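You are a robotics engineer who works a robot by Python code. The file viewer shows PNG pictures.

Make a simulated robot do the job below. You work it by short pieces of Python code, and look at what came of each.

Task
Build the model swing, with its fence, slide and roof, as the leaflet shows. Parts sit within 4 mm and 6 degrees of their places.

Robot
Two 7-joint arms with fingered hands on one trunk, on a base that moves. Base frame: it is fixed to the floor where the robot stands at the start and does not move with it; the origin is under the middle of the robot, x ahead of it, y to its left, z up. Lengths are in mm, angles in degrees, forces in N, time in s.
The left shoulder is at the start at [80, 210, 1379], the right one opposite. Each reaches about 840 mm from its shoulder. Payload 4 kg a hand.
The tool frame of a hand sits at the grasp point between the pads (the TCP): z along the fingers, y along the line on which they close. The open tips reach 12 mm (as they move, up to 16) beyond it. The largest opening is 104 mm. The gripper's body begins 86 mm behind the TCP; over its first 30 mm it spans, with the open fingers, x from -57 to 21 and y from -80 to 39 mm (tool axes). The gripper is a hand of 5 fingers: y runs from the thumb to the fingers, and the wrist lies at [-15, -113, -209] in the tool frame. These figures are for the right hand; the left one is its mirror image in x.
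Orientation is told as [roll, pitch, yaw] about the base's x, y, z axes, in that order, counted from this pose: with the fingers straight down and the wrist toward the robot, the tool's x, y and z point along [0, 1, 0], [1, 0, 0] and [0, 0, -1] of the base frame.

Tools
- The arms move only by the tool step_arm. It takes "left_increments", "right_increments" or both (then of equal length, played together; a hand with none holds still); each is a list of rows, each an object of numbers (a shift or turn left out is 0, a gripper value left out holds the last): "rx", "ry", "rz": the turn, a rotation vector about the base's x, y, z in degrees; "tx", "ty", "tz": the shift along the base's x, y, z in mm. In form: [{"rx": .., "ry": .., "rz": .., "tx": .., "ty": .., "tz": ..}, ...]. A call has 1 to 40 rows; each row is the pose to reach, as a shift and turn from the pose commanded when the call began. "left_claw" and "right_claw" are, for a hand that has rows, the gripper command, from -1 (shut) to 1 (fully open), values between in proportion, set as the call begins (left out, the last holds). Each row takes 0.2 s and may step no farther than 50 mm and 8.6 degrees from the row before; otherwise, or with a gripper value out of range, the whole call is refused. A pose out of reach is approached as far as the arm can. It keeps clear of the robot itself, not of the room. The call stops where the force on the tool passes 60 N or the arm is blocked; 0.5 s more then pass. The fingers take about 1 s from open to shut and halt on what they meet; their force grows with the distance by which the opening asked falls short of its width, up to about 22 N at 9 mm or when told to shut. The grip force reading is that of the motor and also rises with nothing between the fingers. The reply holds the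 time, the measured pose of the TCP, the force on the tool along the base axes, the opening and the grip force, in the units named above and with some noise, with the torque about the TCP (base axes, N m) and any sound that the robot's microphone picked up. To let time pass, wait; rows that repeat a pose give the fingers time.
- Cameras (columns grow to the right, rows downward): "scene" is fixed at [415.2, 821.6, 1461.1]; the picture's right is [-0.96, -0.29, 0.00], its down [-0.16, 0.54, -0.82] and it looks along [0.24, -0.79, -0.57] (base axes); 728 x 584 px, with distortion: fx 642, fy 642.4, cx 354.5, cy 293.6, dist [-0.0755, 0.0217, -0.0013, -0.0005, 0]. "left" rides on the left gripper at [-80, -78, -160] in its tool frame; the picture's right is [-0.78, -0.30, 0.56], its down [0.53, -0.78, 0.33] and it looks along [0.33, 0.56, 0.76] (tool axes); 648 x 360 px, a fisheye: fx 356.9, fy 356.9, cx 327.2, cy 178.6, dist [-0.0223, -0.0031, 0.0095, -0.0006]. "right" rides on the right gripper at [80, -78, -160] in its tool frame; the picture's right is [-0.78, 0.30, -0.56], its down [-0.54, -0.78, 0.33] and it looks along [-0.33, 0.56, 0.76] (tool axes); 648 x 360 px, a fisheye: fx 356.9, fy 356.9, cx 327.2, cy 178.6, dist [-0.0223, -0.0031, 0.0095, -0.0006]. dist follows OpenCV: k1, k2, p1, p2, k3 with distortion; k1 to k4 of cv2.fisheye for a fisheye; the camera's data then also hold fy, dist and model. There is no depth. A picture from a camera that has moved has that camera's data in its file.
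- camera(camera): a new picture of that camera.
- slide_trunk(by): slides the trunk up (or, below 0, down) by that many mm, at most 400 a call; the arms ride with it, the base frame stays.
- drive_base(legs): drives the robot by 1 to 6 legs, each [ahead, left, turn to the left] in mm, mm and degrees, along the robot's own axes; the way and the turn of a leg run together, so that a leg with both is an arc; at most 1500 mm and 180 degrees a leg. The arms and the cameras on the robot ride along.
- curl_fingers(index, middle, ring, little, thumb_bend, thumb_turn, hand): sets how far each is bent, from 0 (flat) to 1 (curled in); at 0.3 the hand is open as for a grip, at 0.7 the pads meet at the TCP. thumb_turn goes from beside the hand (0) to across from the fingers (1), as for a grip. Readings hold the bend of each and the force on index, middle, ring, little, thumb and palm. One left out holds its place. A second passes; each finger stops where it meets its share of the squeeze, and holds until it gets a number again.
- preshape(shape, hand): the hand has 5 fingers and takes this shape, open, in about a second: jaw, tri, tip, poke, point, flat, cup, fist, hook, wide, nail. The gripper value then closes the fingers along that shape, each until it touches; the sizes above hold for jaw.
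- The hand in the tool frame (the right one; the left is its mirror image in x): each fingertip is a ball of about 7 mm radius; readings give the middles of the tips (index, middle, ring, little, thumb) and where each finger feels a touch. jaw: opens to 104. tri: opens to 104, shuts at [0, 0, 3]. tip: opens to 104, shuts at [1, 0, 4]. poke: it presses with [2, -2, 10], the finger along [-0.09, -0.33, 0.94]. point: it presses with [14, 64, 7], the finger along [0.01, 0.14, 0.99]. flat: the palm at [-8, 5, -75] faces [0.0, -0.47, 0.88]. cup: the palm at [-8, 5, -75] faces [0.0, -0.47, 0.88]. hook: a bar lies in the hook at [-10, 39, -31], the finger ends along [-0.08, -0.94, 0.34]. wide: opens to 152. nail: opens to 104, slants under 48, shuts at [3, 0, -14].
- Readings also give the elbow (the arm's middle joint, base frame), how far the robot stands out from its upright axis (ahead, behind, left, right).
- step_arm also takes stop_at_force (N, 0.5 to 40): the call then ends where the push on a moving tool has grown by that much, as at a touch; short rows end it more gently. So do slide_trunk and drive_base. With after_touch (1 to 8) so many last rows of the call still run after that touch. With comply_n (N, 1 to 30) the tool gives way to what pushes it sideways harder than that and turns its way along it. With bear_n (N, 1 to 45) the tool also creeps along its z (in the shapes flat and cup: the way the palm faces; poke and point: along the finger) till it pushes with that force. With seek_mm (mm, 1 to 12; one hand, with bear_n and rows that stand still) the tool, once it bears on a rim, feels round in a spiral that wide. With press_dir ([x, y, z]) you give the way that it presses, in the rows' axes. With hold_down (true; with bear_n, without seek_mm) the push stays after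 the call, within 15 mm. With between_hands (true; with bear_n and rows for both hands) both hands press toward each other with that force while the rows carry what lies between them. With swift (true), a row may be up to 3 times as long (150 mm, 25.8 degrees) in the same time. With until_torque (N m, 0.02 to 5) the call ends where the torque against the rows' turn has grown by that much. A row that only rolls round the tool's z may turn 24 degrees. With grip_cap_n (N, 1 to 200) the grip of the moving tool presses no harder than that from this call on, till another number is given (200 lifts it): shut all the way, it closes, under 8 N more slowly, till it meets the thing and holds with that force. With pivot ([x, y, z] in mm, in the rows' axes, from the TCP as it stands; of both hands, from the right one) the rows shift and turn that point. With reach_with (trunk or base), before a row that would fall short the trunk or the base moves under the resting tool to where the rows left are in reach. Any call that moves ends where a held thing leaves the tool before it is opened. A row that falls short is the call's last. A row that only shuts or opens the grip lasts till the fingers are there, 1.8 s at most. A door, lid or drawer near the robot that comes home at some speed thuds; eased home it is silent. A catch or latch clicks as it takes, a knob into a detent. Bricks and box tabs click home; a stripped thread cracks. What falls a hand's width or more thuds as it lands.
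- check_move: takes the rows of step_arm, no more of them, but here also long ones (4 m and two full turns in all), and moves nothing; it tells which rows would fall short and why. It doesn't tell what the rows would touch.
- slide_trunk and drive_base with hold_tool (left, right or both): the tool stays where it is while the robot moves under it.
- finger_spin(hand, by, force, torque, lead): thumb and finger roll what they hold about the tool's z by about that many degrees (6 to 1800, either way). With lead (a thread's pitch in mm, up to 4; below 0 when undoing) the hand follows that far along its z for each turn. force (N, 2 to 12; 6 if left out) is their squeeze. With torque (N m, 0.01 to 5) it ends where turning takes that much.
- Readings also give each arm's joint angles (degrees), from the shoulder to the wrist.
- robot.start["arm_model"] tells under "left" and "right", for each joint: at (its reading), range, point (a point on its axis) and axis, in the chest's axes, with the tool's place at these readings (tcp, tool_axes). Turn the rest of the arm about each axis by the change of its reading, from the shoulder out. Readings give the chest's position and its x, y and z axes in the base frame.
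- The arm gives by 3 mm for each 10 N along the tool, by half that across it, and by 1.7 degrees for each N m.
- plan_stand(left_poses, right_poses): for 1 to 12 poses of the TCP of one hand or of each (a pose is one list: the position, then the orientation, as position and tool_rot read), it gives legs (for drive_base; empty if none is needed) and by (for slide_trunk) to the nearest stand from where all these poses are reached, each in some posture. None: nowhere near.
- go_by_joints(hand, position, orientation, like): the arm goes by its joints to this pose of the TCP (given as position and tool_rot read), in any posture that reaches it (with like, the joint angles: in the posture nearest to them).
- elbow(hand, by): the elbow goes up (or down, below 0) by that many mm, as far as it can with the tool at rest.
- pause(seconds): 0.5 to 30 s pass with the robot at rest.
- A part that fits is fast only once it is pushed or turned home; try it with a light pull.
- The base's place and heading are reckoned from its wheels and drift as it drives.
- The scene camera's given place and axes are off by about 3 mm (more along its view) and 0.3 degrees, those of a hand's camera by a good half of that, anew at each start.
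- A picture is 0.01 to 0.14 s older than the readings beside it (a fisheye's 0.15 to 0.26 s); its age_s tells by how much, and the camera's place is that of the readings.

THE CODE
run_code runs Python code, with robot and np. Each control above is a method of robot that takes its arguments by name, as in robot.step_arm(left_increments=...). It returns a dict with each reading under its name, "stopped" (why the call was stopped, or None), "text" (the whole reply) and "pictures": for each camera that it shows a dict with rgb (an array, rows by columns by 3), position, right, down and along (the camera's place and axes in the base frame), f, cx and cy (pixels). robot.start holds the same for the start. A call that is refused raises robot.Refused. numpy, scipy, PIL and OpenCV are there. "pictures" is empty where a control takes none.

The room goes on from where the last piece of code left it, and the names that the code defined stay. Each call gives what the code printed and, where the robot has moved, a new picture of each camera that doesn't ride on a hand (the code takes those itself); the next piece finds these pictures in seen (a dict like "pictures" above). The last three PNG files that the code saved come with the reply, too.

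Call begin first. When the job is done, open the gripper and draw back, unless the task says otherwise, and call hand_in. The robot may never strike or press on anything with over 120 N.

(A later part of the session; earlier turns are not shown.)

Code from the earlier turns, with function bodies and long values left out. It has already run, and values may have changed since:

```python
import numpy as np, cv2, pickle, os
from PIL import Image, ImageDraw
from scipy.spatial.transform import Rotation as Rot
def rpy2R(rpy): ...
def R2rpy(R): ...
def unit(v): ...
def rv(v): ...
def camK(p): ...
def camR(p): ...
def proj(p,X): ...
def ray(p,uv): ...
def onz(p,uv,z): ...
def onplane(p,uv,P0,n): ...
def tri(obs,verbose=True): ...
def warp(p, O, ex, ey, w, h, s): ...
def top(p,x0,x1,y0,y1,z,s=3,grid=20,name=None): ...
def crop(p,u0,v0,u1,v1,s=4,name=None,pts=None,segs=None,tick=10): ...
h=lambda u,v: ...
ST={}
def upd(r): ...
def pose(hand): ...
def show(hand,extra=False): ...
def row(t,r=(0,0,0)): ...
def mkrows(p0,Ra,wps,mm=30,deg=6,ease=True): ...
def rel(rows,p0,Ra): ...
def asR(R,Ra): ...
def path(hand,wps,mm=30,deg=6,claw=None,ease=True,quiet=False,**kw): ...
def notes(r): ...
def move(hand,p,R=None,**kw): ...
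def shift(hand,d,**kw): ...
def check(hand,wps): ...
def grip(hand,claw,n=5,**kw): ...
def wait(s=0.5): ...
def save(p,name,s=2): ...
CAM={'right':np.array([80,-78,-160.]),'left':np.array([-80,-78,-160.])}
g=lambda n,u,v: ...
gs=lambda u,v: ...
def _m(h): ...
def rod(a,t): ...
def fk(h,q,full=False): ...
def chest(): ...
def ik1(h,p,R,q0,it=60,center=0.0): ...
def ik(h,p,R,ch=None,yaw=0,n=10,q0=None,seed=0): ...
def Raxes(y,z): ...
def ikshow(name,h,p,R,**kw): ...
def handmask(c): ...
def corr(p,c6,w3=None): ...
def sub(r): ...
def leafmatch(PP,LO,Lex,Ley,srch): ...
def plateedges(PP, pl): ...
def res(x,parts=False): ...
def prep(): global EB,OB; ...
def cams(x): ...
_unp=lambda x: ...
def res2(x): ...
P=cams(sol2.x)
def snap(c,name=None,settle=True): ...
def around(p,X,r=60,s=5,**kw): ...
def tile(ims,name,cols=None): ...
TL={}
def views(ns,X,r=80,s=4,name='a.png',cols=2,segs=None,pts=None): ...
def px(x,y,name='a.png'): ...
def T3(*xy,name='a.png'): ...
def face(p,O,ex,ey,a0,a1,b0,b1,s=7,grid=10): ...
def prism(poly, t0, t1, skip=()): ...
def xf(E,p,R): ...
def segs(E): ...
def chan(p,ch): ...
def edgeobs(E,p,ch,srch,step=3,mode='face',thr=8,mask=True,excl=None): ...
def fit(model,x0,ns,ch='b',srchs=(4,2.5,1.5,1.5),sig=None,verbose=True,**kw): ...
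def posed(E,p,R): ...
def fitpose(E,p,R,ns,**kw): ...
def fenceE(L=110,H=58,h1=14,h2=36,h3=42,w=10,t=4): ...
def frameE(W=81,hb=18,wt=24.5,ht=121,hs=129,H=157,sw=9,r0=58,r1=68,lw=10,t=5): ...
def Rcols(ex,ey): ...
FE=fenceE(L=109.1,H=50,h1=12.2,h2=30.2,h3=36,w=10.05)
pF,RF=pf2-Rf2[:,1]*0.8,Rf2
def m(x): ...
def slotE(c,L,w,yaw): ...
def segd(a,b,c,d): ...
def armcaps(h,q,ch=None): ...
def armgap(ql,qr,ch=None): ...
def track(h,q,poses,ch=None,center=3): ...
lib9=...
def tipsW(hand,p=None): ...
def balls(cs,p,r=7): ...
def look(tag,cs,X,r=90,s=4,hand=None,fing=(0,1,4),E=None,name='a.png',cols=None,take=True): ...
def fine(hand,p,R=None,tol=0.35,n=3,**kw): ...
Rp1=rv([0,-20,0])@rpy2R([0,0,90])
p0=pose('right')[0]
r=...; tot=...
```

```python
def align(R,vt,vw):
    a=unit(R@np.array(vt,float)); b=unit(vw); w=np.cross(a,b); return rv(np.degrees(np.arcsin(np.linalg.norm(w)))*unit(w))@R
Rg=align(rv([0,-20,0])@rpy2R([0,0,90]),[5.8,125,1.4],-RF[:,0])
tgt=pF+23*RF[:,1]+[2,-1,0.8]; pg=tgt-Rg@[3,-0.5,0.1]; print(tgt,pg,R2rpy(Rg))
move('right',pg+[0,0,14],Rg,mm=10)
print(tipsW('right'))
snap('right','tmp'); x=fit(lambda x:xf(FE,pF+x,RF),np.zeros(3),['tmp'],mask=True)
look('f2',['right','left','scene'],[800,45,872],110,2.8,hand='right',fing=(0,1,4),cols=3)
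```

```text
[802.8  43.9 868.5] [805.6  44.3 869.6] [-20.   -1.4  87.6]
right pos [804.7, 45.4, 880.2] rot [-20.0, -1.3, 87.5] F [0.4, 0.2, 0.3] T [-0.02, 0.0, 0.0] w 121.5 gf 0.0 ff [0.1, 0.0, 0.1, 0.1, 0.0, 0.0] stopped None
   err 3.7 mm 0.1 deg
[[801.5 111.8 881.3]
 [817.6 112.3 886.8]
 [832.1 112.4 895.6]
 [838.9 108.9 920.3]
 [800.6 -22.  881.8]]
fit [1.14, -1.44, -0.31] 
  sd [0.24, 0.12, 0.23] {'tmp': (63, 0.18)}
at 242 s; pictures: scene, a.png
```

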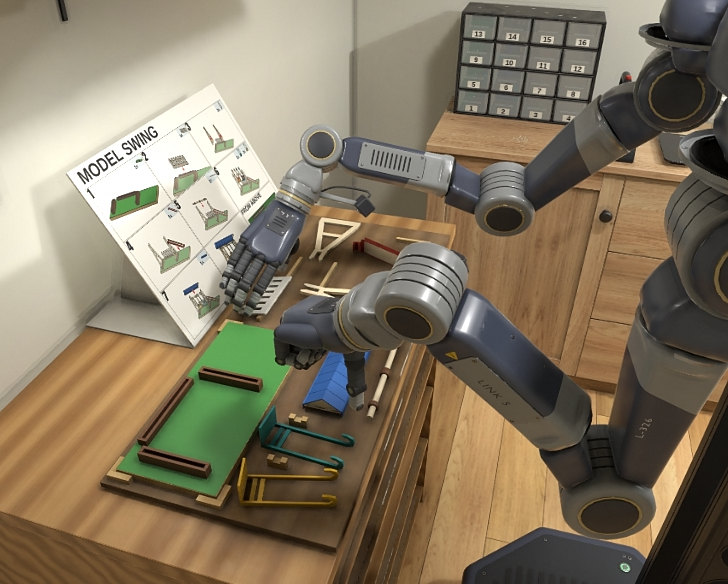

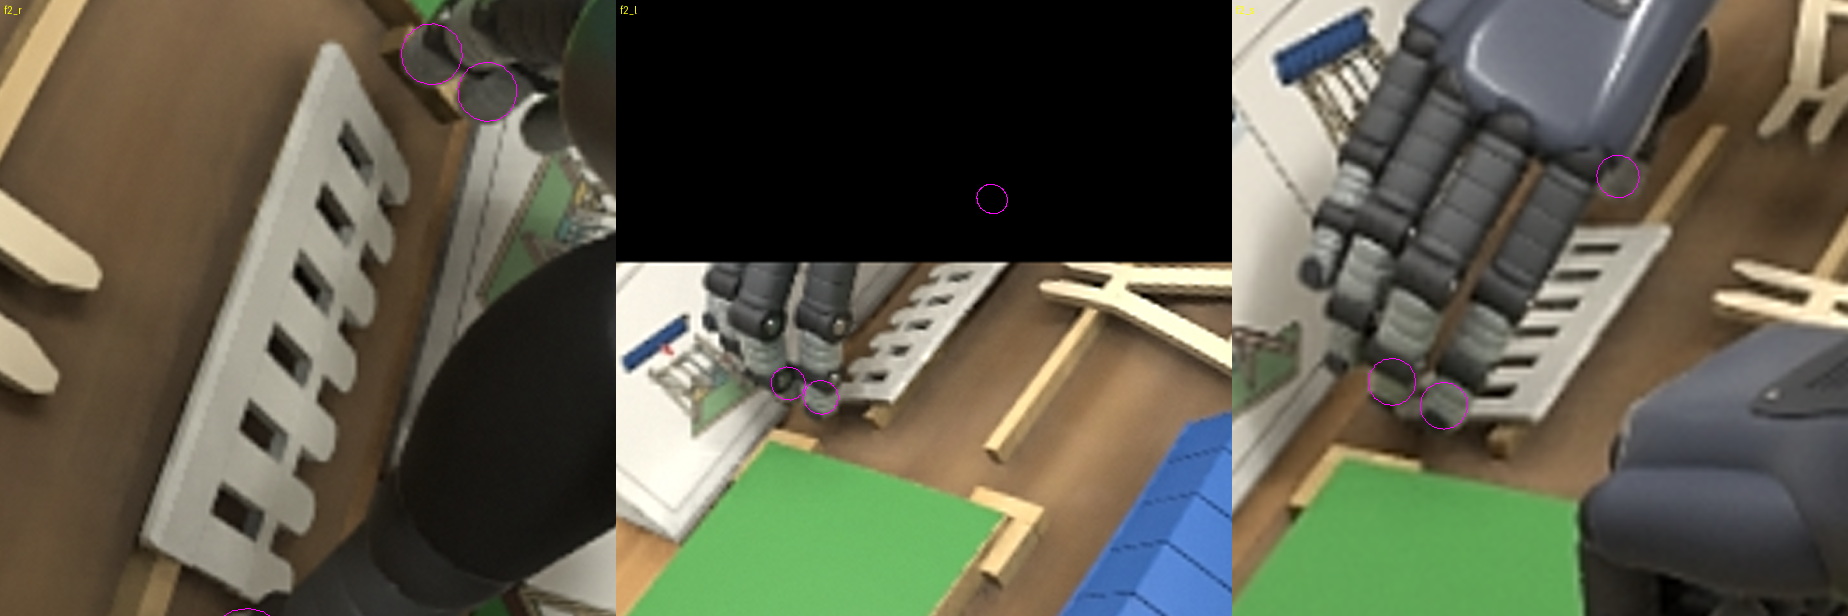

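```python
lib10=r'''
CMD={}
def resetcmd(hand=None):
    for h_ in ([hand] if hand else ['left','right']): CMD[h_]=[*pose(h_),1.0]
def cmd(hand): return CMD[hand][0].copy(),CMD[hand][1].copy()
def step(hand,rows,claw=None,free=True,**kw):
    p0,Ra=cmd(hand); a={hand+'_increments':rel(rows,p0,Ra)}
    if claw is not None: a[hand+'_claw']=claw
    r=upd(robot.step_arm(**a,**kw)); p,R=pose(hand); pt,Rt=rows[-1]; var=CMD[hand][2]
    special=any(k in kw for k in('comply_n','bear_n','seek_mm'))
    if r['stopped'] or special or np.linalg.norm(p-pt)>6 or 'out of reach' in r['text']: CMD[hand]=[p,R,1.0]
    else:
        d=np.linalg.norm(pt-p0); var+=0.002*min(d,150)+0.005; k=var/(var+1) if (free and (d>0.05)) else 0
        CMD[hand]=[pt+k*(p-pt),rv(k*Rot.from_matrix(R@Rt.T).as_rotvec(degrees=True))@Rt,var*(1-k)]
    notes(r); return r
def path(hand,wps,mm=30,deg=6,claw=None,ease=True,quiet=False,hold=0,**kw):
    p0,Ra=cmd(hand); W=[]; Rl=Ra
    for p,R in wps: Rl=asR(R,Rl); W.append((np.array(p,float),Rl))
    rows=mkrows(p0,Ra,W,mm,deg,ease); rows+=[rows[-1]]*hold
    while rows:
        ch,rows=rows[:40],rows[40:]; r=step(hand,ch,claw,**kw)
        if r['stopped'] or 'out of reach' in r['text']: break
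    p,R=pose(hand); e=p-W[-1][0]; ea=np.degrees(Rot.from_matrix(R@W[-1][1].T).magnitude())
    if not quiet or np.linalg.norm(e)>4 or ea>2 or r['stopped']: show(hand); print('   err',e.round(1),'%.1f deg'%ea)
    return r
def shift(hand,d,**kw): return move(hand,cmd(hand)[0]+np.array(d,float),None,**kw)
def grip(hand,claw,n=5,**kw):
    r=step(hand,[cmd(hand)]*n,claw,**kw); show(hand); return r
def shape(hand,s): r=upd(robot.preshape(shape=s,hand=hand)); notes(r); return r
def W2C(w,mx=104): return 2*w/mx-1
'''
open('lib10.py','w').write(lib10); exec(lib10); resetcmd()
tgt=pF+23*RF[:,1]+[1.5,-1.3,0.3]; pg=tgt-Rg@[3,-0.5,0.1]
move('right',pg+[0,0,6],Rg,mm=4)
move('right',pg+[0,0,-8],Rg,mm=1,ease=False,stop_at_force=3)
print(tipsW('right')); print([l for l in ST['text'].split('\n') if 'touch' in l])
```

```text
right pos [807.2, 43.4, 875.7] rot [-20.3, -1.4, 87.4] F [-0.4, 0.0, 0.3] T [-0.01, -0.02, -0.02] w 121.5 gf 0.1 ff [0.0, 0.0, 0.0, 0.1, 0.1, 0.0] stopped None
   err [ 2.1 -0.6  0.6] 0.4 deg
   >> stopped in row 13 (right hand): the force on the tool changed by as much as was asked; the commanded pose now lies on the row's line, as far along as the tool got
right pos [804.4, 44.1, 866.7] rot [-20.2, -1.3, 87.6] F [1.4, 0.7, 0.5] T [-0.05, -0.01, 0.08] w 121.5 gf 0.1 ff [0.1, 0.0, 0.0, 0.0, 1.3, 0.1] stopped stopped in row 13 (right hand): the force on the tool changed by as much as was asked; the commanded pose now lies on the row's line, as far along as the tool got
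   err [-0.7  0.1  5.6] 0.3 deg
[[801.1 110.5 867.8]
 [817.1 111.  873.4]
 [831.6 111.2 882.2]
 [838.3 107.6 907. ]
 [799.6 -23.6 868.6]]
['right_touch: [-, -, -, -, [6.9, -68.5, -3.7]]']
at 249 s; pictures: scene
```

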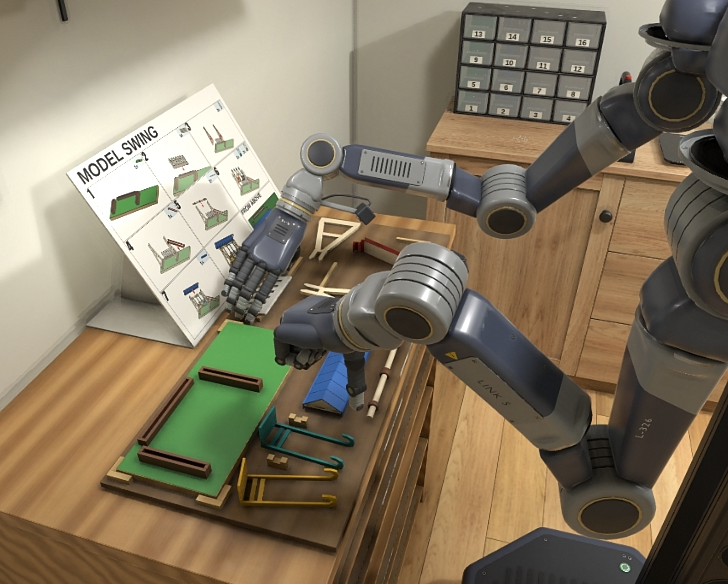

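```python
move('right',np.array([806.5,44.0,869.0]),Rg,mm=2,hold=1)
print(tipsW('right')[[0,4]])
grip('right',W2C(100,152),n=10,grip_cap_n=8)
print(tipsW('right')); print(ST.get('right_touch'))
look('f3',['right','left','scene'],[800,45,872],110,2.8,hand='right',fing=(0,1,4),cols=3)
```

```text
right pos [807.6, 44.5, 867.9] rot [-19.3, -1.6, 87.6] F [0.2, -0.4, -0.8] T [-0.01, -0.04, 0.0] w 121.6 gf 0.1 ff [0.1, 0.1, 0.1, 0.1, 0.0, 0.0] stopped None
   err [ 1.1  0.5 -1.1] 0.7 deg
[[804.2 110.9 869.4]
 [802.8 -23.6 868.4]]
right pos [806.6, 44.4, 870.2] rot [-19.5, -1.7, 87.7] F [-0.3, -0.2, 2.7] T [-0.07, 0.01, 0.0] w 103.0 gf 7.6 ff [3.8, 0.2, 0.1, 0.0, 5.5, 0.1] stopped None
[[803.8 105.1 868.2]
 [820.1 102.1 872.7]
 [834.4  97.2 880.5]
 [842.2  94.4 900.8]
 [804.8 -16.  867.5]]
[[7.0, 55.0, -0.5], None, None, None, [1.1, -54.9, -0.4]]
at 257 s; pictures: scene, a.png
```

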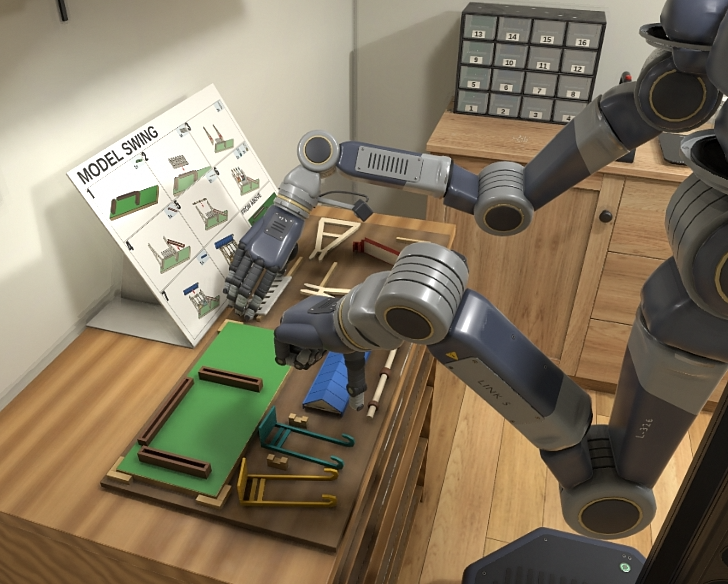

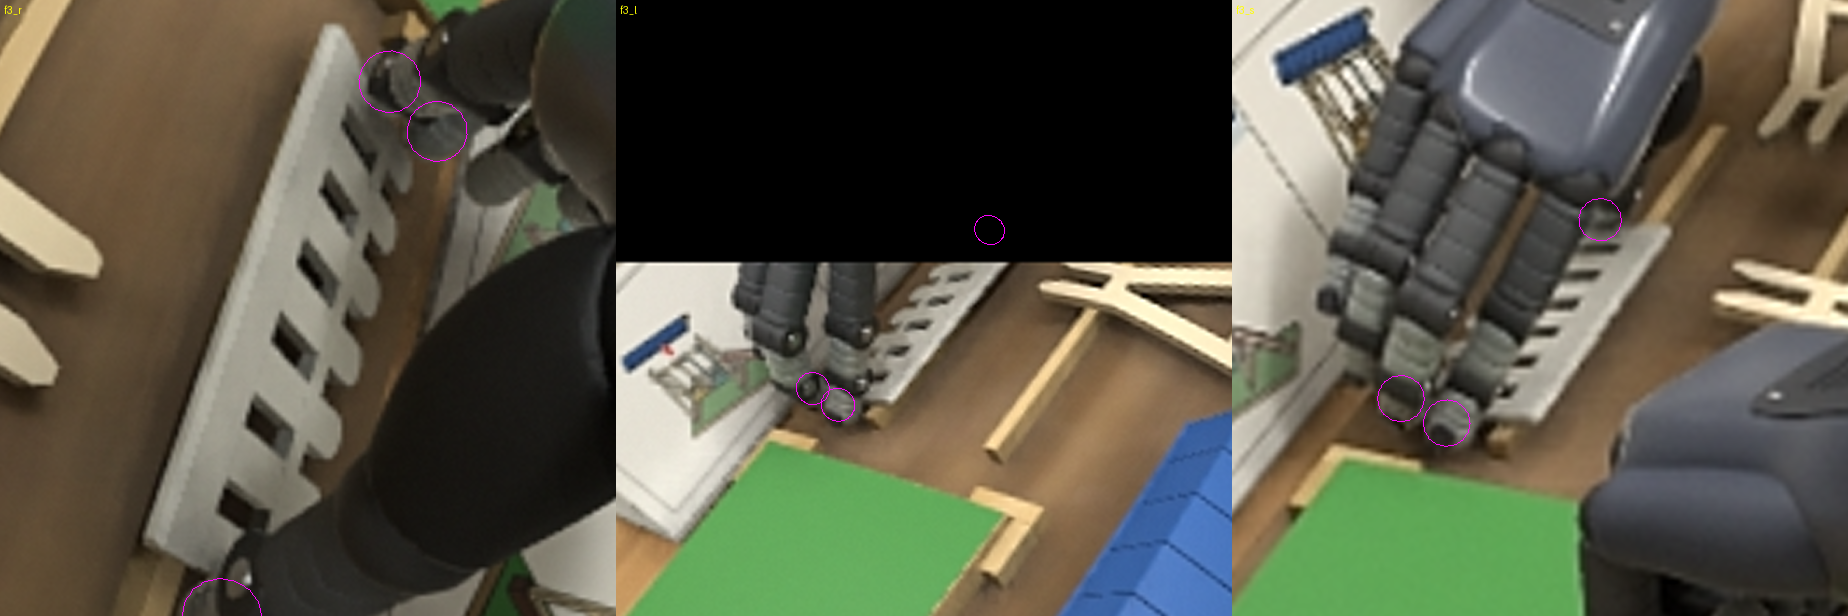

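```python
lib11=r'''
def inhand(hand,p,R,pic=None):
    pp,RR=pose(hand) if pic is None else pic[hand+'_pose']; return RR.T@(p-pp),RR.T@R
def fromhand(hand,G,pic=None):
    pp,RR=pose(hand) if pic is None else pic[hand+'_pose']; return pp+RR@G[0],RR@G[1]
def toolfor(G,p,R): RR=R@G[1].T; return np.array(p,float)-RR@G[0],RR
def dG(G,G0): print('in-hand change: shift',(G[0]-G0[0]).round(1),'turn (tool axes)',Rot.from_matrix(G[1]@G0[1].T).as_rotvec(degrees=True).round(1))
def touch(hand): print('touch',ST.get(hand+'_touch'))
'''
open('lib11.py','w').write(lib11); exec(lib11)
G0=inhand('right',*fitpose(FE,pF+[1.5,-1,0],RF,['f3_r']))
shift('right',[-4,0,25],mm=5); touch('right')
ns=look('f4',['right','left','scene'],fromhand('right',G0)[0]+[20,0,0],110,2.8,cols=3)
pp,RR=fitpose(FE,*fromhand('right',G0),['f4_r']); G1=inhand('right',pp,RR); dG(G1,G0)
look('f4',['right','left','scene'],pp+[20,0,0],110,2.8,cols=3,E=xf(FE,pp,RR),take=False)
```

```text
fit [-0.2, 1.52, 0.34, 0.17, -0.36, 0.22] 
  sd [0.63, 0.3, 0.59, 0.35, 0.27, 0.28] {'f3_r': (48, 0.11)}
   >> stopped in row 8 (right hand): the held thing left the tool; the commanded pose is now the measured one
right pos [803.4, 43.7, 886.1] rot [-19.3, -1.5, 87.7] F [-0.4, 0.2, 0.0] T [0.0, 0.03, -0.03] w 98.0 gf 0.1 ff [0.0, 0.0, 0.1, 0.0, 0.0, 0.0] stopped stopped in row 8 (right hand): the held thing left the tool; the commanded pose is now the measured one
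   err [ 0.3 -0.6 -7.3] 0.4 deg
touch [[7.3, 53.7, 0.4], None, None, None, [0.5, -54.8, -0.9]]
fit [-0.62, -4.31, 7.27, -4.82, -12.1, -9.27] 
  sd [19.88, 5.38, 5.89, 1.57, 8.92, 8.94] {'f4_r': (9, 0.05)}
in-hand change: shift [-2.  -4.1 -7.1] turn (tool axes) [  7.1 -12.5   7. ]
at 263 s; pictures: scene, a.png
```

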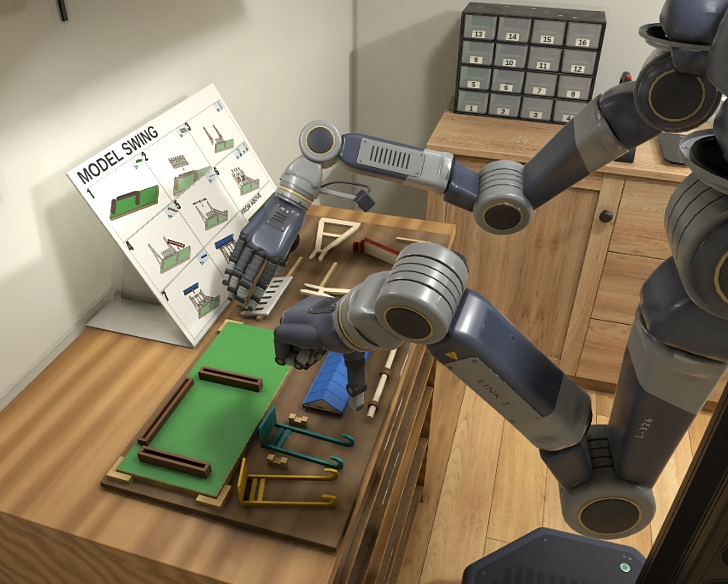

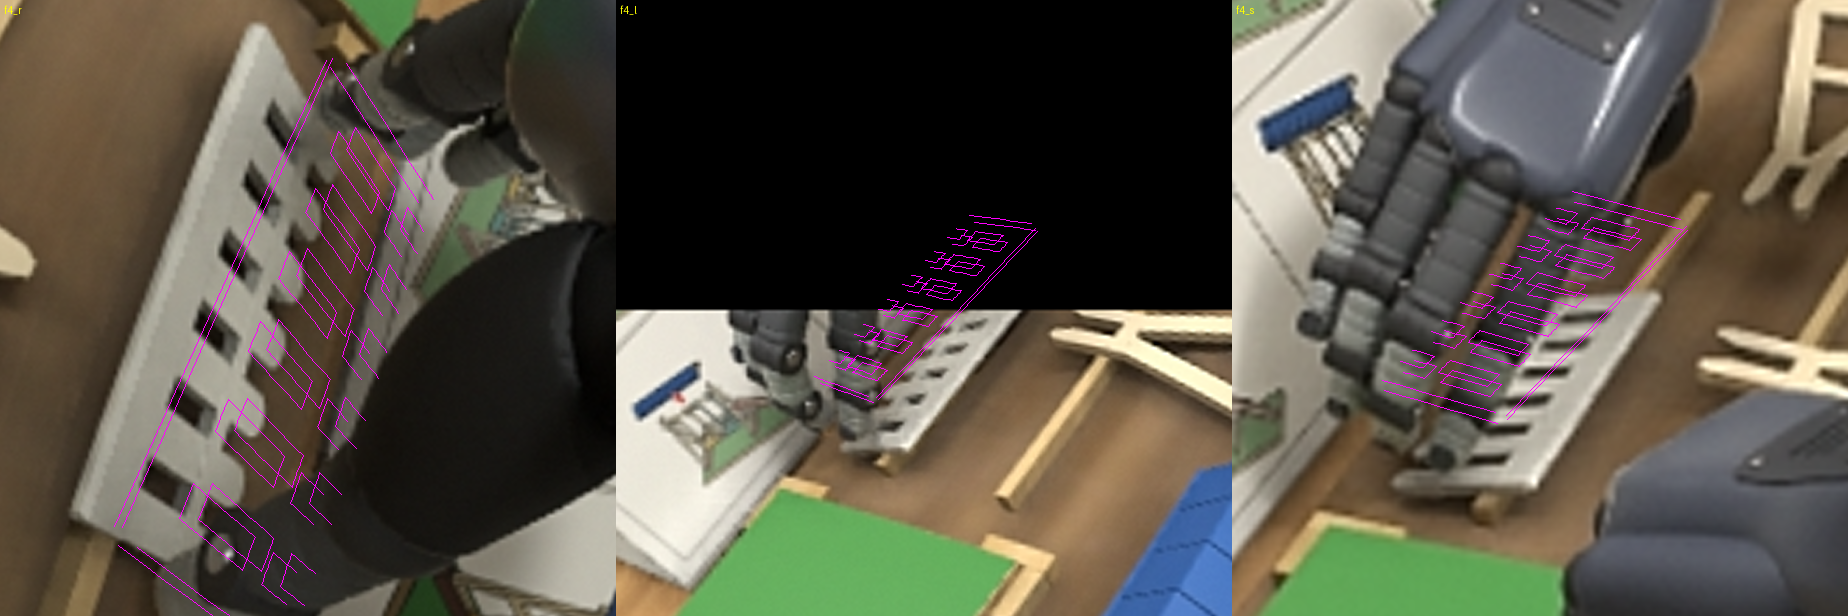

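```python
print(ST['right_fingertips'],ST['right_bend'])
shift('right',[-4,0,10],mm=5,claw=0.6)
look('f5',['right','left','scene'],[800,45,872],110,2.8,cols=3)
pp,RR=fitpose(FE,pF+[1.5,-1,0],RF,['f5_r']); print(pp,RR.T*100)
for n in ['f2_s','f3_s','f4_s','f5_s']: x=fit(lambda x:xf(FE,pF+[x[0],x[1],0],rv([0,0,x[2]])@RF),np.zeros(3),[n])
tile([crop(P[n],230,275,290,325,12) for n in ['f3_s','f4_s']]+[around(P[n],[800,100,868],30,12) for n in ['f3_l','f4_l','f3_r','f4_r']],'b.png',2)
```

```text
[[5.6, 53.4, 5.1], [-10.9, 56.7, 3.4], [-28.6, 58.5, -0.1], [-43.5, 55.3, -18.1], [0.2, -56.8, 1.2]] [0.33, 0.31, 0.31, 0.32, 0.33, 1.0]
right pos [800.6, 45.0, 896.7] rot [-19.4, -1.6, 87.8] F [0.5, -0.5, 0.2] T [0.01, 0.02, 0.0] w 119.8 gf 0.1 ff [0.1, 0.0, 0.0, 0.0, 0.0, 0.0] stopped None
   err [1.2 1.3 0.6] 0.2 deg
fit [-3.04, 0.3, 1.81, 0.48, 0.99, 1.52] 
  sd [0.32, 0.14, 0.36, 0.2, 0.24, 0.19] {'f5_r': (80, 0.07)}
[776.9  44.3 875.1] [[   2.4 -100.    -0.7]
 [  96.5    2.5  -26. ]
 [  26.    -0.1   96.6]]
fit [-0.39, 0.14, -0.16] 
  sd [0.2, 0.22, 0.36] {'f2_s': (67, 0.12)}
fit [-0.32, 0.55, -0.19] 
  sd [0.2, 0.25, 0.35] {'f3_s': (61, 0.15)}
fit [-2.65, 0.32, 0.6] 
  sd [0.21, 0.23, 0.35] {'f4_s': (65, 0.14)}
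fit [-2.68, 0.25, 0.72] 
  sd [0.17, 0.2, 0.29] {'f5_s': (79, 0.12)}
at 269 s; pictures: scene, a.png
```

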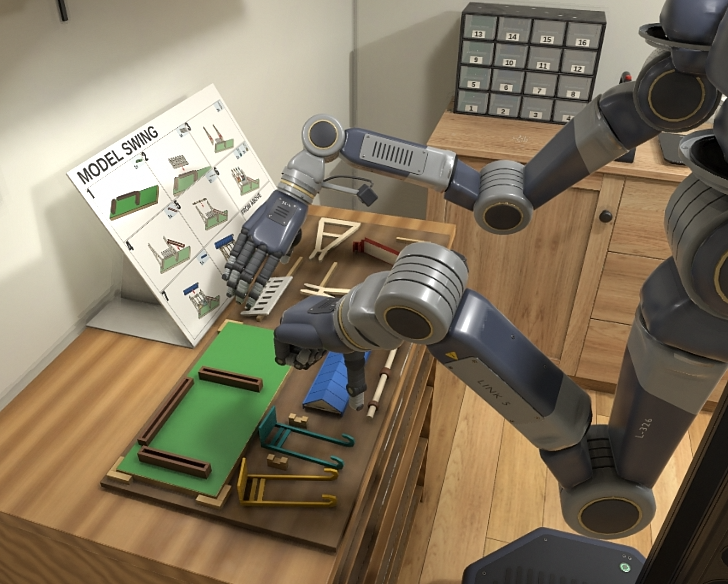

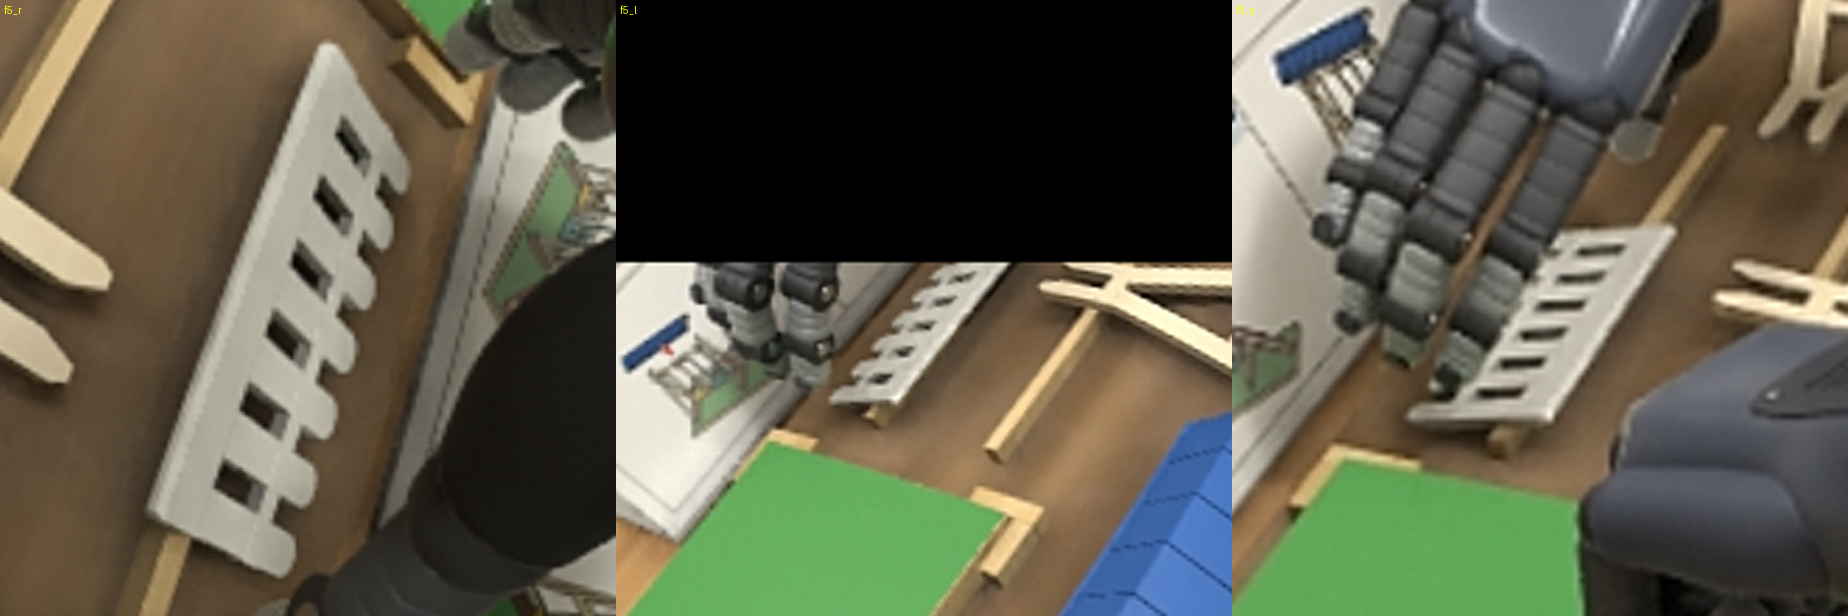

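```python
camL=P['f5_l']['position']; print(camL)
pt=np.array([680,130,975.]); vx=unit(camL-pt); vz=np.array([0,0,-1.]); vz=unit(vz-vx*(vz@vx)); Rv=np.array([vx,np.cross(vz,vx),vz]).T; print(R2rpy(Rv),proj(P['f5_l'],pt))
path('right',[([770,45,950],None),(pt,Rv)])
ims=[]
def side(lbl):
    p=snap('left'); pp,RR=pose('right'); im=face(p,pp+RR[:,0]*5,RR[:,1],-RR[:,2],-85,85,-20,100,3,grid=20); ImageDraw.Draw(im).text((30,20),lbl+' %.0f'%ST['right_gripper_width'],fill=(255,255,255)); ims.append(im); print(lbl,ST['right_fingertips'])
grip('right',W2C(108,152)); side('wide')
shape('right','tri')
for w in (70,50,24,4): step('right',[cmd('right')]*6,W2C(w),grip_cap_n=200); side('tri')
shape('right','nail')
for w in (62,52,38,24): step('right',[cmd('right')]*6,W2C(w)); side('nail')
tile(ims,'a.png',3)
```

```text
[ 492.8  262.1 1101.6]
[28.9  0.  54.8] [416.7   2.4]
right pos [679.5, 128.7, 976.0] rot [28.9, 0.0, 54.7] F [-0.4, -0.3, 0.1] T [-0.03, 0.01, -0.01] w 119.8 gf 0.1 ff [0.1, 0.1, 0.0, 0.0, 0.0, 0.0] stopped None
   err [-0.5 -1.3  1. ] 0.1 deg
right pos [679.6, 128.7, 975.8] rot [28.9, 0.0, 54.7] F [0.3, 0.7, -0.4] T [-0.02, -0.02, -0.01] w 108.9 gf 0.0 ff [0.0, 0.0, 0.1, 0.0, 0.1, 0.1] stopped None
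wide [[5.3, 60.5, 1.7], [-10.8, 60.6, 3.5], [-28.0, 62.2, -0.6], [-43.3, 59.3, -19.4], [0.1, -62.2, -0.5]]
tri [[9.2, 42.3, 4.3], [-8.7, 42.1, 3.6], [-24.5, -6.6, -55.4], [-35.9, -8.4, -62.2], [-0.3, -42.8, 2.8]]
tri [[8.5, 32.1, 3.1], [-9.4, 32.8, 3.3], [-24.5, -6.6, -55.4], [-35.9, -8.4, -62.2], [-0.1, -33.2, 2.4]]
tri [[9.1, 18.4, 3.7], [-8.7, 18.2, 3.6], [-24.5, -6.6, -55.4], [-36.4, -8.7, -61.9], [-0.2, -20.0, 3.6]]
tri [[8.0, 9.5, 3.8], [-9.3, 9.2, 4.1], [-24.5, -6.6, -55.4], [-37.0, -7.7, -62.1], [-0.2, -10.7, 3.3]]
nail [[0.6, 38.4, -4.6], [-8.8, -3.7, -47.0], [-24.5, -6.6, -55.4], [-37.0, -7.7, -62.1], [0.7, -39.1, -4.2]]
nail [[0.1, 33.0, -11.3], [-8.8, -3.7, -47.0], [-24.5, -6.6, -55.4], [-36.8, -7.3, -61.6], [0.4, -33.9, -12.3]]
nail [[1.7, 25.6, -13.7], [-8.8, -3.7, -47.0], [-24.5, -6.6, -55.4], [-35.4, -7.7, -61.0], [1.3, -27.3, -15.7]]
nail [[1.6, 19.8, -13.8], [-8.8, -3.7, -47.0], [-24.9, -7.4, -56.2], [-36.2, -7.4, -62.2], [2.3, -19.4, -15.1]]
at 310 s; pictures: scene, a.png
```

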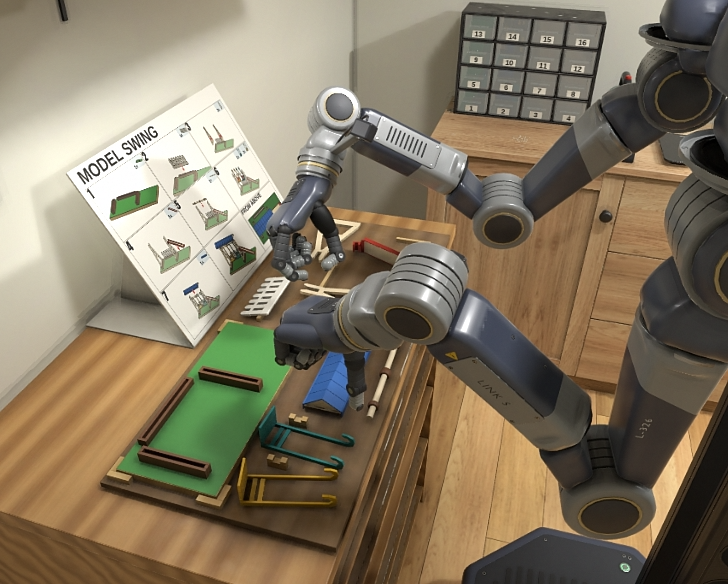

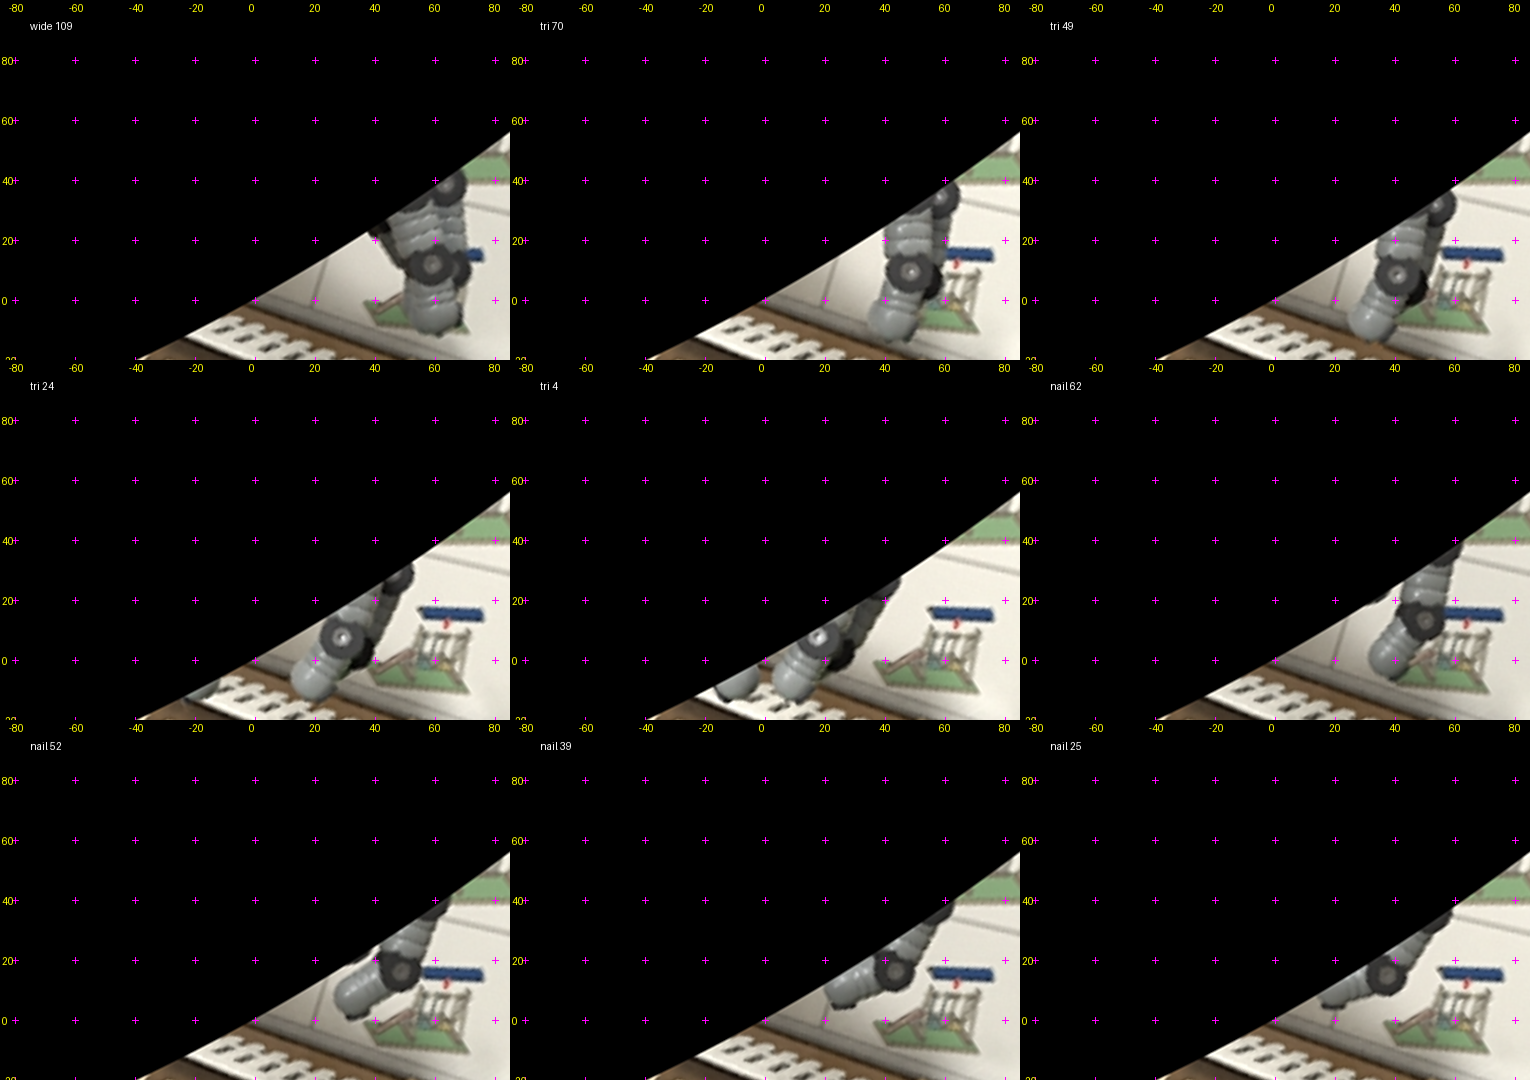

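```python
lib12=r'''
CAMR={'left':np.array([[-0.78,-0.30,0.56],[0.53,-0.78,0.33],[0.33,0.56,0.76]]),'right':np.array([[-0.78,0.30,-0.56],[-0.54,-0.78,0.33],[-0.33,0.56,0.76]])}
def aim(hand,cam,X,uv=None,R=None):
    # tool pose that puts the camera at cam with X near pixel uv, turned least from R
    uv=uv or ((480,170) if hand=='left' else (170,170)); R=asR(R,cmd(hand)[1])
    th=np.array([(uv[0]-327.2)/356.9,(uv[1]-178.6)/356.9]); a=np.linalg.norm(th); d=CAMR[hand].T@np.r_[th/a*np.sin(a),np.cos(a)]
    RR=align(R,d,np.array(X,float)-cam); return np.array(cam,float)-RR@CAM[hand],RR
'''
open('lib12.py','w').write(lib12); exec(lib12)
pl_,Rl_=aim('left',camL+[0,10,20],pt-Rv[:,2]*35); print(pl_,R2rpy(Rl_))
move('left',pl_,Rl_)
ims=[]
for w in (24,38,52,62): step('right',[cmd('right')]*6,W2C(w)); side('nail')
shape('right','tri')
for w in (70,50,24,4): step('right',[cmd('right')]*6,W2C(w)); side('tri')
shape('right','wide'); step('right',[cmd('right')]*6,W2C(108,152)); side('wide')
tile(ims,'a.png',3)
```

```text
[ 669.3  247.  1042.3] [ -9.8 -40.6 -24.9]
left pos [669.9, 246.9, 1042.7] rot [-9.7, -40.4, -25.0] F [-0.9, -0.2, 0.8] T [0.01, 0.02, -0.03] w 97.4 gf 0.0 ff [0.1, 0.0, 0.0, 0.0, 0.0, 0.1] stopped None
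   err [ 0.6 -0.1  0.4] 0.2 deg
nail [[1.6, 19.8, -13.8], [-8.8, -3.7, -47.0], [-24.9, -7.4, -56.2], [-36.2, -7.4, -62.2], [2.3, -19.4, -15.1]]
nail [[1.4, 26.0, -13.4], [-8.8, -3.7, -47.0], [-24.9, -7.4, -56.2], [-36.2, -7.4, -62.2], [2.3, -28.2, -14.4]]
nail [[0.0, 32.2, -11.1], [-8.8, -3.7, -47.0], [-24.9, -7.4, -56.2], [-36.2, -7.4, -62.2], [0.3, -33.3, -11.3]]
nail [[-0.1, 37.4, -4.2], [-8.8, -3.7, -47.0], [-24.9, -7.4, -56.2], [-36.2, -7.4, -62.2], [-0.3, -38.2, -4.9]]
tri [[8.2, 41.8, 4.0], [-8.6, 42.9, 4.1], [-25.1, -6.4, -54.9], [-36.0, -8.7, -60.9], [-0.5, -43.3, 2.7]]
tri [[8.7, 31.8, 4.2], [-8.9, 31.6, 3.9], [-25.1, -6.4, -54.9], [-37.3, -7.7, -60.4], [0.4, -33.2, 3.2]]
tri [[9.3, 19.1, 4.0], [-9.4, 19.9, 4.0], [-25.0, -6.8, -56.1], [-37.1, -9.1, -62.2], [-0.4, -19.8, 2.7]]
tri [[8.4, 8.3, 3.5], [-9.6, 9.0, 2.9], [-25.0, -6.8, -56.1], [-37.1, -9.1, -62.2], [-0.2, -9.4, 3.1]]
wide [[6.1, 60.0, 2.3], [-10.5, 61.8, 1.9], [-26.8, 61.1, -1.5], [-43.1, 58.6, -20.8], [0.1, -62.5, 0.9]]
at 347 s; pictures: scene, a.png
```

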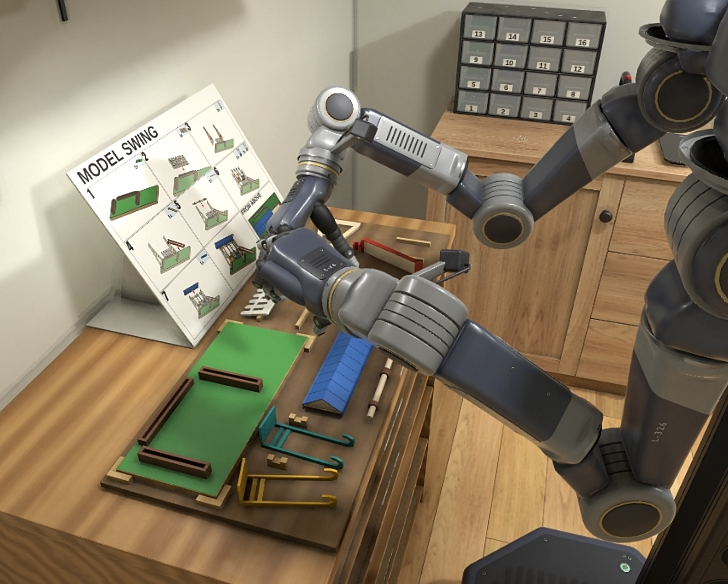

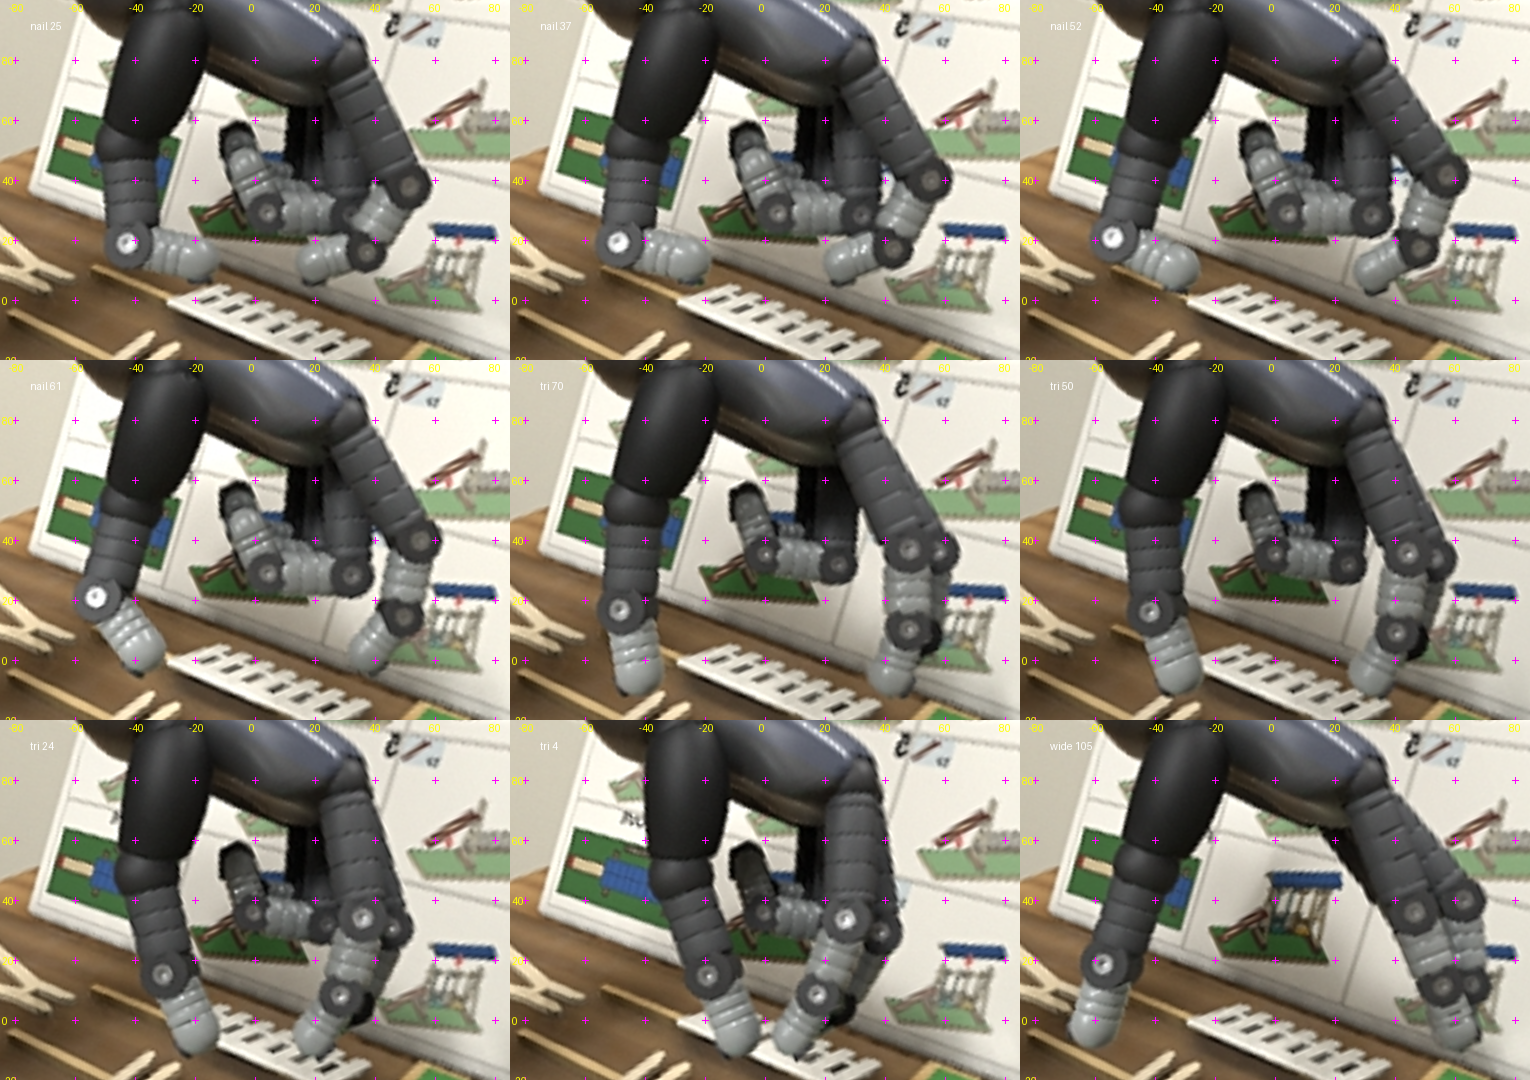

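```python
lib13=r'''
def handcaps(hand,p,R,w,shp='tri'):
    sg=1 if hand=='right' else -1; f=lambda a,b,c: np.array([np.interp(w,[4,50,105],[a[i],b[i],c[i]]) for i in range(3)])
    th=[f((0,-10,3),(0,-33,3),(0,-60,2)),f((0,-19,-15),(0,-41,-17),(0,-57,-19)),f((0,-33,-49),(0,-43,-50),(0,-45,-52)),np.array([0,-28,-90])]
    ix=[f((8.5,9,3.5),(8.7,32,4),(8,59,3)),f((9,18,-8),(9,41,-9),(9,57,-11)),f((10,27,-34),(10,45,-36),(10,50,-36)),np.array([10,28,-78])]
    md=[f((-9,9,3.5),(-9,32,4),(-9,59,3)),f((-9,22,-6),(-9,45,-7),(-9,65,-11)),f((-8,38,-30),(-8,53,-34),(-8,63,-39)),np.array([-8,30,-80])]
    if shp=='tip':
        ix[0]=ix[0]-[8.5,0,0]; ix[1]=ix[1]-[7,0,0]; ix[2]=ix[2]-[5,0,0]; md=[np.array(v) for v in [(-9,-4,-47),(-9,4,-27),(-9,33,-27),(-8,30,-80)]]
    rg=[np.array(v) for v in [(-25,-7,-55),(-25,2,-34),(-26,27,-29),(-26,25,-75)]]; lt=[np.array(v) for v in [(-37,-8,-61),(-39,2,-43),(-42,22,-38),(-43,20,-72)]]
    T=lambda v:p+R@(np.array(v,float)*[sg,1,1]); C=[]
    for nm,ch,rs in [('th',th,(8,9,15)),('ix',ix,(7.3,8,9)),('md',md,(7.3,8,9)),('rg',rg,(7,8,9)),('lt',lt,(7,8,9))]:
        for i in range(3): C.append((T(ch[i]),T(ch[i+1]),rs[i],nm+str(i)))
    for x_ in (4,-17,-38): C.append((T((x_,20,-88)),T((x_*0.6-5,-35,-125)),20,'palm'))
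    C+=[(T((-15,-45,-140)),T((-15,-113,-209)),44,'wrist'),(T((80,-78,-160)),T((80,-78,-175)),20,'cam'),(T((80,-78,-175)),T((10,-80,-180)),8,'camarm')]
    return C
def gap(A,B):
    return min((round(segd(a,b,c,d)-r-s,1),n,m) for a,b,r,n in A for c,d,s,m in B)
def lowest(A): return min((round(min(a[2],b[2])-r,1),n) for a,b,r,n in A)
def leafgap(A):
    n=np.array([-0.867,0,0.498]); return min((round(min((a-[859,0,856])@n,(b-[859,0,856])@n)-r,1),nm) for a,b,r,nm in A if min(a[1],b[1])-r<185)
'''
open('lib13.py','w').write(lib13); exec(lib13)
# fence frame: a,b,n
GR1=(np.array([16.5,22,3.5]),Raxes([0,1,0],[0,0,-1]))
for s_ in (-1,1):
  for tilt in (0,15,30):
    for aa in (-25,-33):
        R2=rv([0,0,tilt])@Raxes([0,0,s_],[0,-1,0]); p2=np.array([aa,37,0])-R2[:,2]*3.5
        print(s_,tilt,aa,gap(handcaps('right',*GR1,47),handcaps('left',p2,R2,25)),gap(handcaps('right',*GR1,60),handcaps('left',p2,R2,4)))
```

```text
-1 0 -25 (np.float64(14.4), 'ix2', 'th1') (np.float64(14.7), 'ix2', 'th2')
-1 0 -33 (np.float64(22.2), 'ix2', 'th1') (np.float64(21.5), 'ix2', 'th2')
-1 15 -25 (np.float64(19.2), 'ix0', 'ix0') (np.float64(17.7), 'ix0', 'ix0')
-1 15 -33 (np.float64(25.4), 'ix0', 'ix0') (np.float64(24.3), 'ix0', 'ix0')
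-1 30 -25 (np.float64(19.0), 'ix0', 'ix0') (np.float64(17.7), 'ix0', 'ix0')
-1 30 -33 (np.float64(25.4), 'ix0', 'ix0') (np.float64(24.3), 'ix0', 'ix0')
1 0 -25 (np.float64(-8.8), 'ix1', 'rg2') (np.float64(-10.4), 'ix1', 'rg2')
1 0 -33 (np.float64(-2.0), 'ix1', 'rg2') (np.float64(-5.0), 'ix1', 'lt2')
1 15 -25 (np.float64(1.8), 'ix1', 'rg2') (np.float64(0.3), 'ix1', 'rg2')
1 15 -33 (np.float64(8.7), 'ix1', 'rg2') (np.float64(6.7), 'ix1', 'lt2')
1 30 -25 (np.float64(12.2), 'ix1', 'rg2') (np.float64(11.0), 'ix1', 'rg2')
1 30 -33 (np.float64(19.5), 'ix1', 'rg2') (np.float64(18.4), 'ix1', 'rg2')
at 347 s; pictures: none, as the robot has not moved
```

```python
GL2=(np.array([-24.75,37.5,0]),Raxes([0,0,-1],[0,-1,0]))
def at(G,p,R): return np.array(p,float)+R@G[0],R@G[1]
qR0,_,_=track('right',ST['right_joint angles'],[([720,-20,1000],[0,0,0])]); qL0,_,_=track('left',ST['left_joint angles'],[([700,300,1030],[0,0,0])]); print(qR0,qL0)
out=[]
Rb=Rcols([0,-1,0],[1,0,0])
for yaw in (60,80,100):
  for pit in (-20,-45,-70,-90):
    for yw2 in (-20,0,20):
      for ph in ([700,100,1020],[680,160,1060]):
        Rh=rv([0,0,yw2])@rv([0,pit,0])@rv([0,0,yaw])@Rb
        qr,m1,e1=track('right',qR0,[at(GR1,ph,Rh)]); ql,m2,e2=track('left',qL0,[at(GL2,ph,Rh)])
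        out.append((min(m1,m2),yaw,pit,yw2,ph[1],max(e1,e2),armgap(ql,qr),qr,ql))
for o in sorted(out,key=lambda o:-o[0])[:12]: print(np.round(o[:7],1),o[7].round(),o[8].round())
```

```text
[ 14.9  42.8 -31.7  99.   11.2 -99.8  22.3] [  -0.7   40.8   -2.5  104.2   -0.2 -108.     2.8]
[ 10.9 100.  -90.   20.  100.    0.  144.5] [  56.   57. -104.  108.   55.   -5.  -99.] [-20.  -3.   9.  92. 113. -24. -15.]
[ 10.8  80.  -90.   20.  100.    0.  144.5] [  56.   11.  -68.  104.   90.  -42. -152.] [-20.  -1.  13. 106.  48. -34.  38.]
[ 10.   60.  -90.   20.  100.    0.  144.5] [  41.    4.  -49.   99.  106.  -44. -157.] [-21.  10.  11. 115.  19. -61.  51.]
[  9.7 100.  -90.   20.  160.    0.  144.5] [ 44.  53. -94. 113.  19. -20. -64.] [-15.  -7.  16. 102.  97. -34.   5.]
[  9.3  80.  -90.   20.  160.    0.  144.5] [ 49.  42. -95. 110.  27.  -5. -66.] [-14.  -1.  20. 115.  55. -49.  35.]
[  9.3  80.  -90.    0.  100.    0.  144.5] [ 65.  17. -99. 109.  -2. -10. -63.] [-15.  15.  22.  91.  68. -64.  15.]
[  9.3 100.  -90.    0.  100.    0.  144.5] [ 50.  35. -97. 112. -13. -30. -50.] [-19.  12.  24.  78.  95. -58.  -1.]
[  9.1 100.  -70.   20.  100.    0.  144.5] [  45.   43.  -73.  108.   63.  -48. -102.] [-27.  -5.  13. 102.  60. -21.  53.]
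[  8.3  60.  -90.   20.  160.    0.  144.5] [  50.   13.  -78.  106.  105.  -21. -150.] [-14.  13.  18. 122.  29. -75.  45.]
[  8.2  80.  -70.   20.  100.    0.  144.5] [  49.   33.  -72.  108.   68.  -40. -100.] [-24.   4.  18. 110.  36. -53.  64.]
[  8.1 100.  -90.    0.  160.    0.  144.5] [ 28.  44. -90. 113. -18. -48. -37.] [-13.  10.  28.  88.  91. -68.  10.]
[  8.  100.  -70.   20.  160.    0.  144.5] [ 32.  52. -72. 111.  50. -48. -79.] [-20.  -9.  19. 113.  64. -35.  54.]
at 347 s; pictures: none, as the robot has not moved
```

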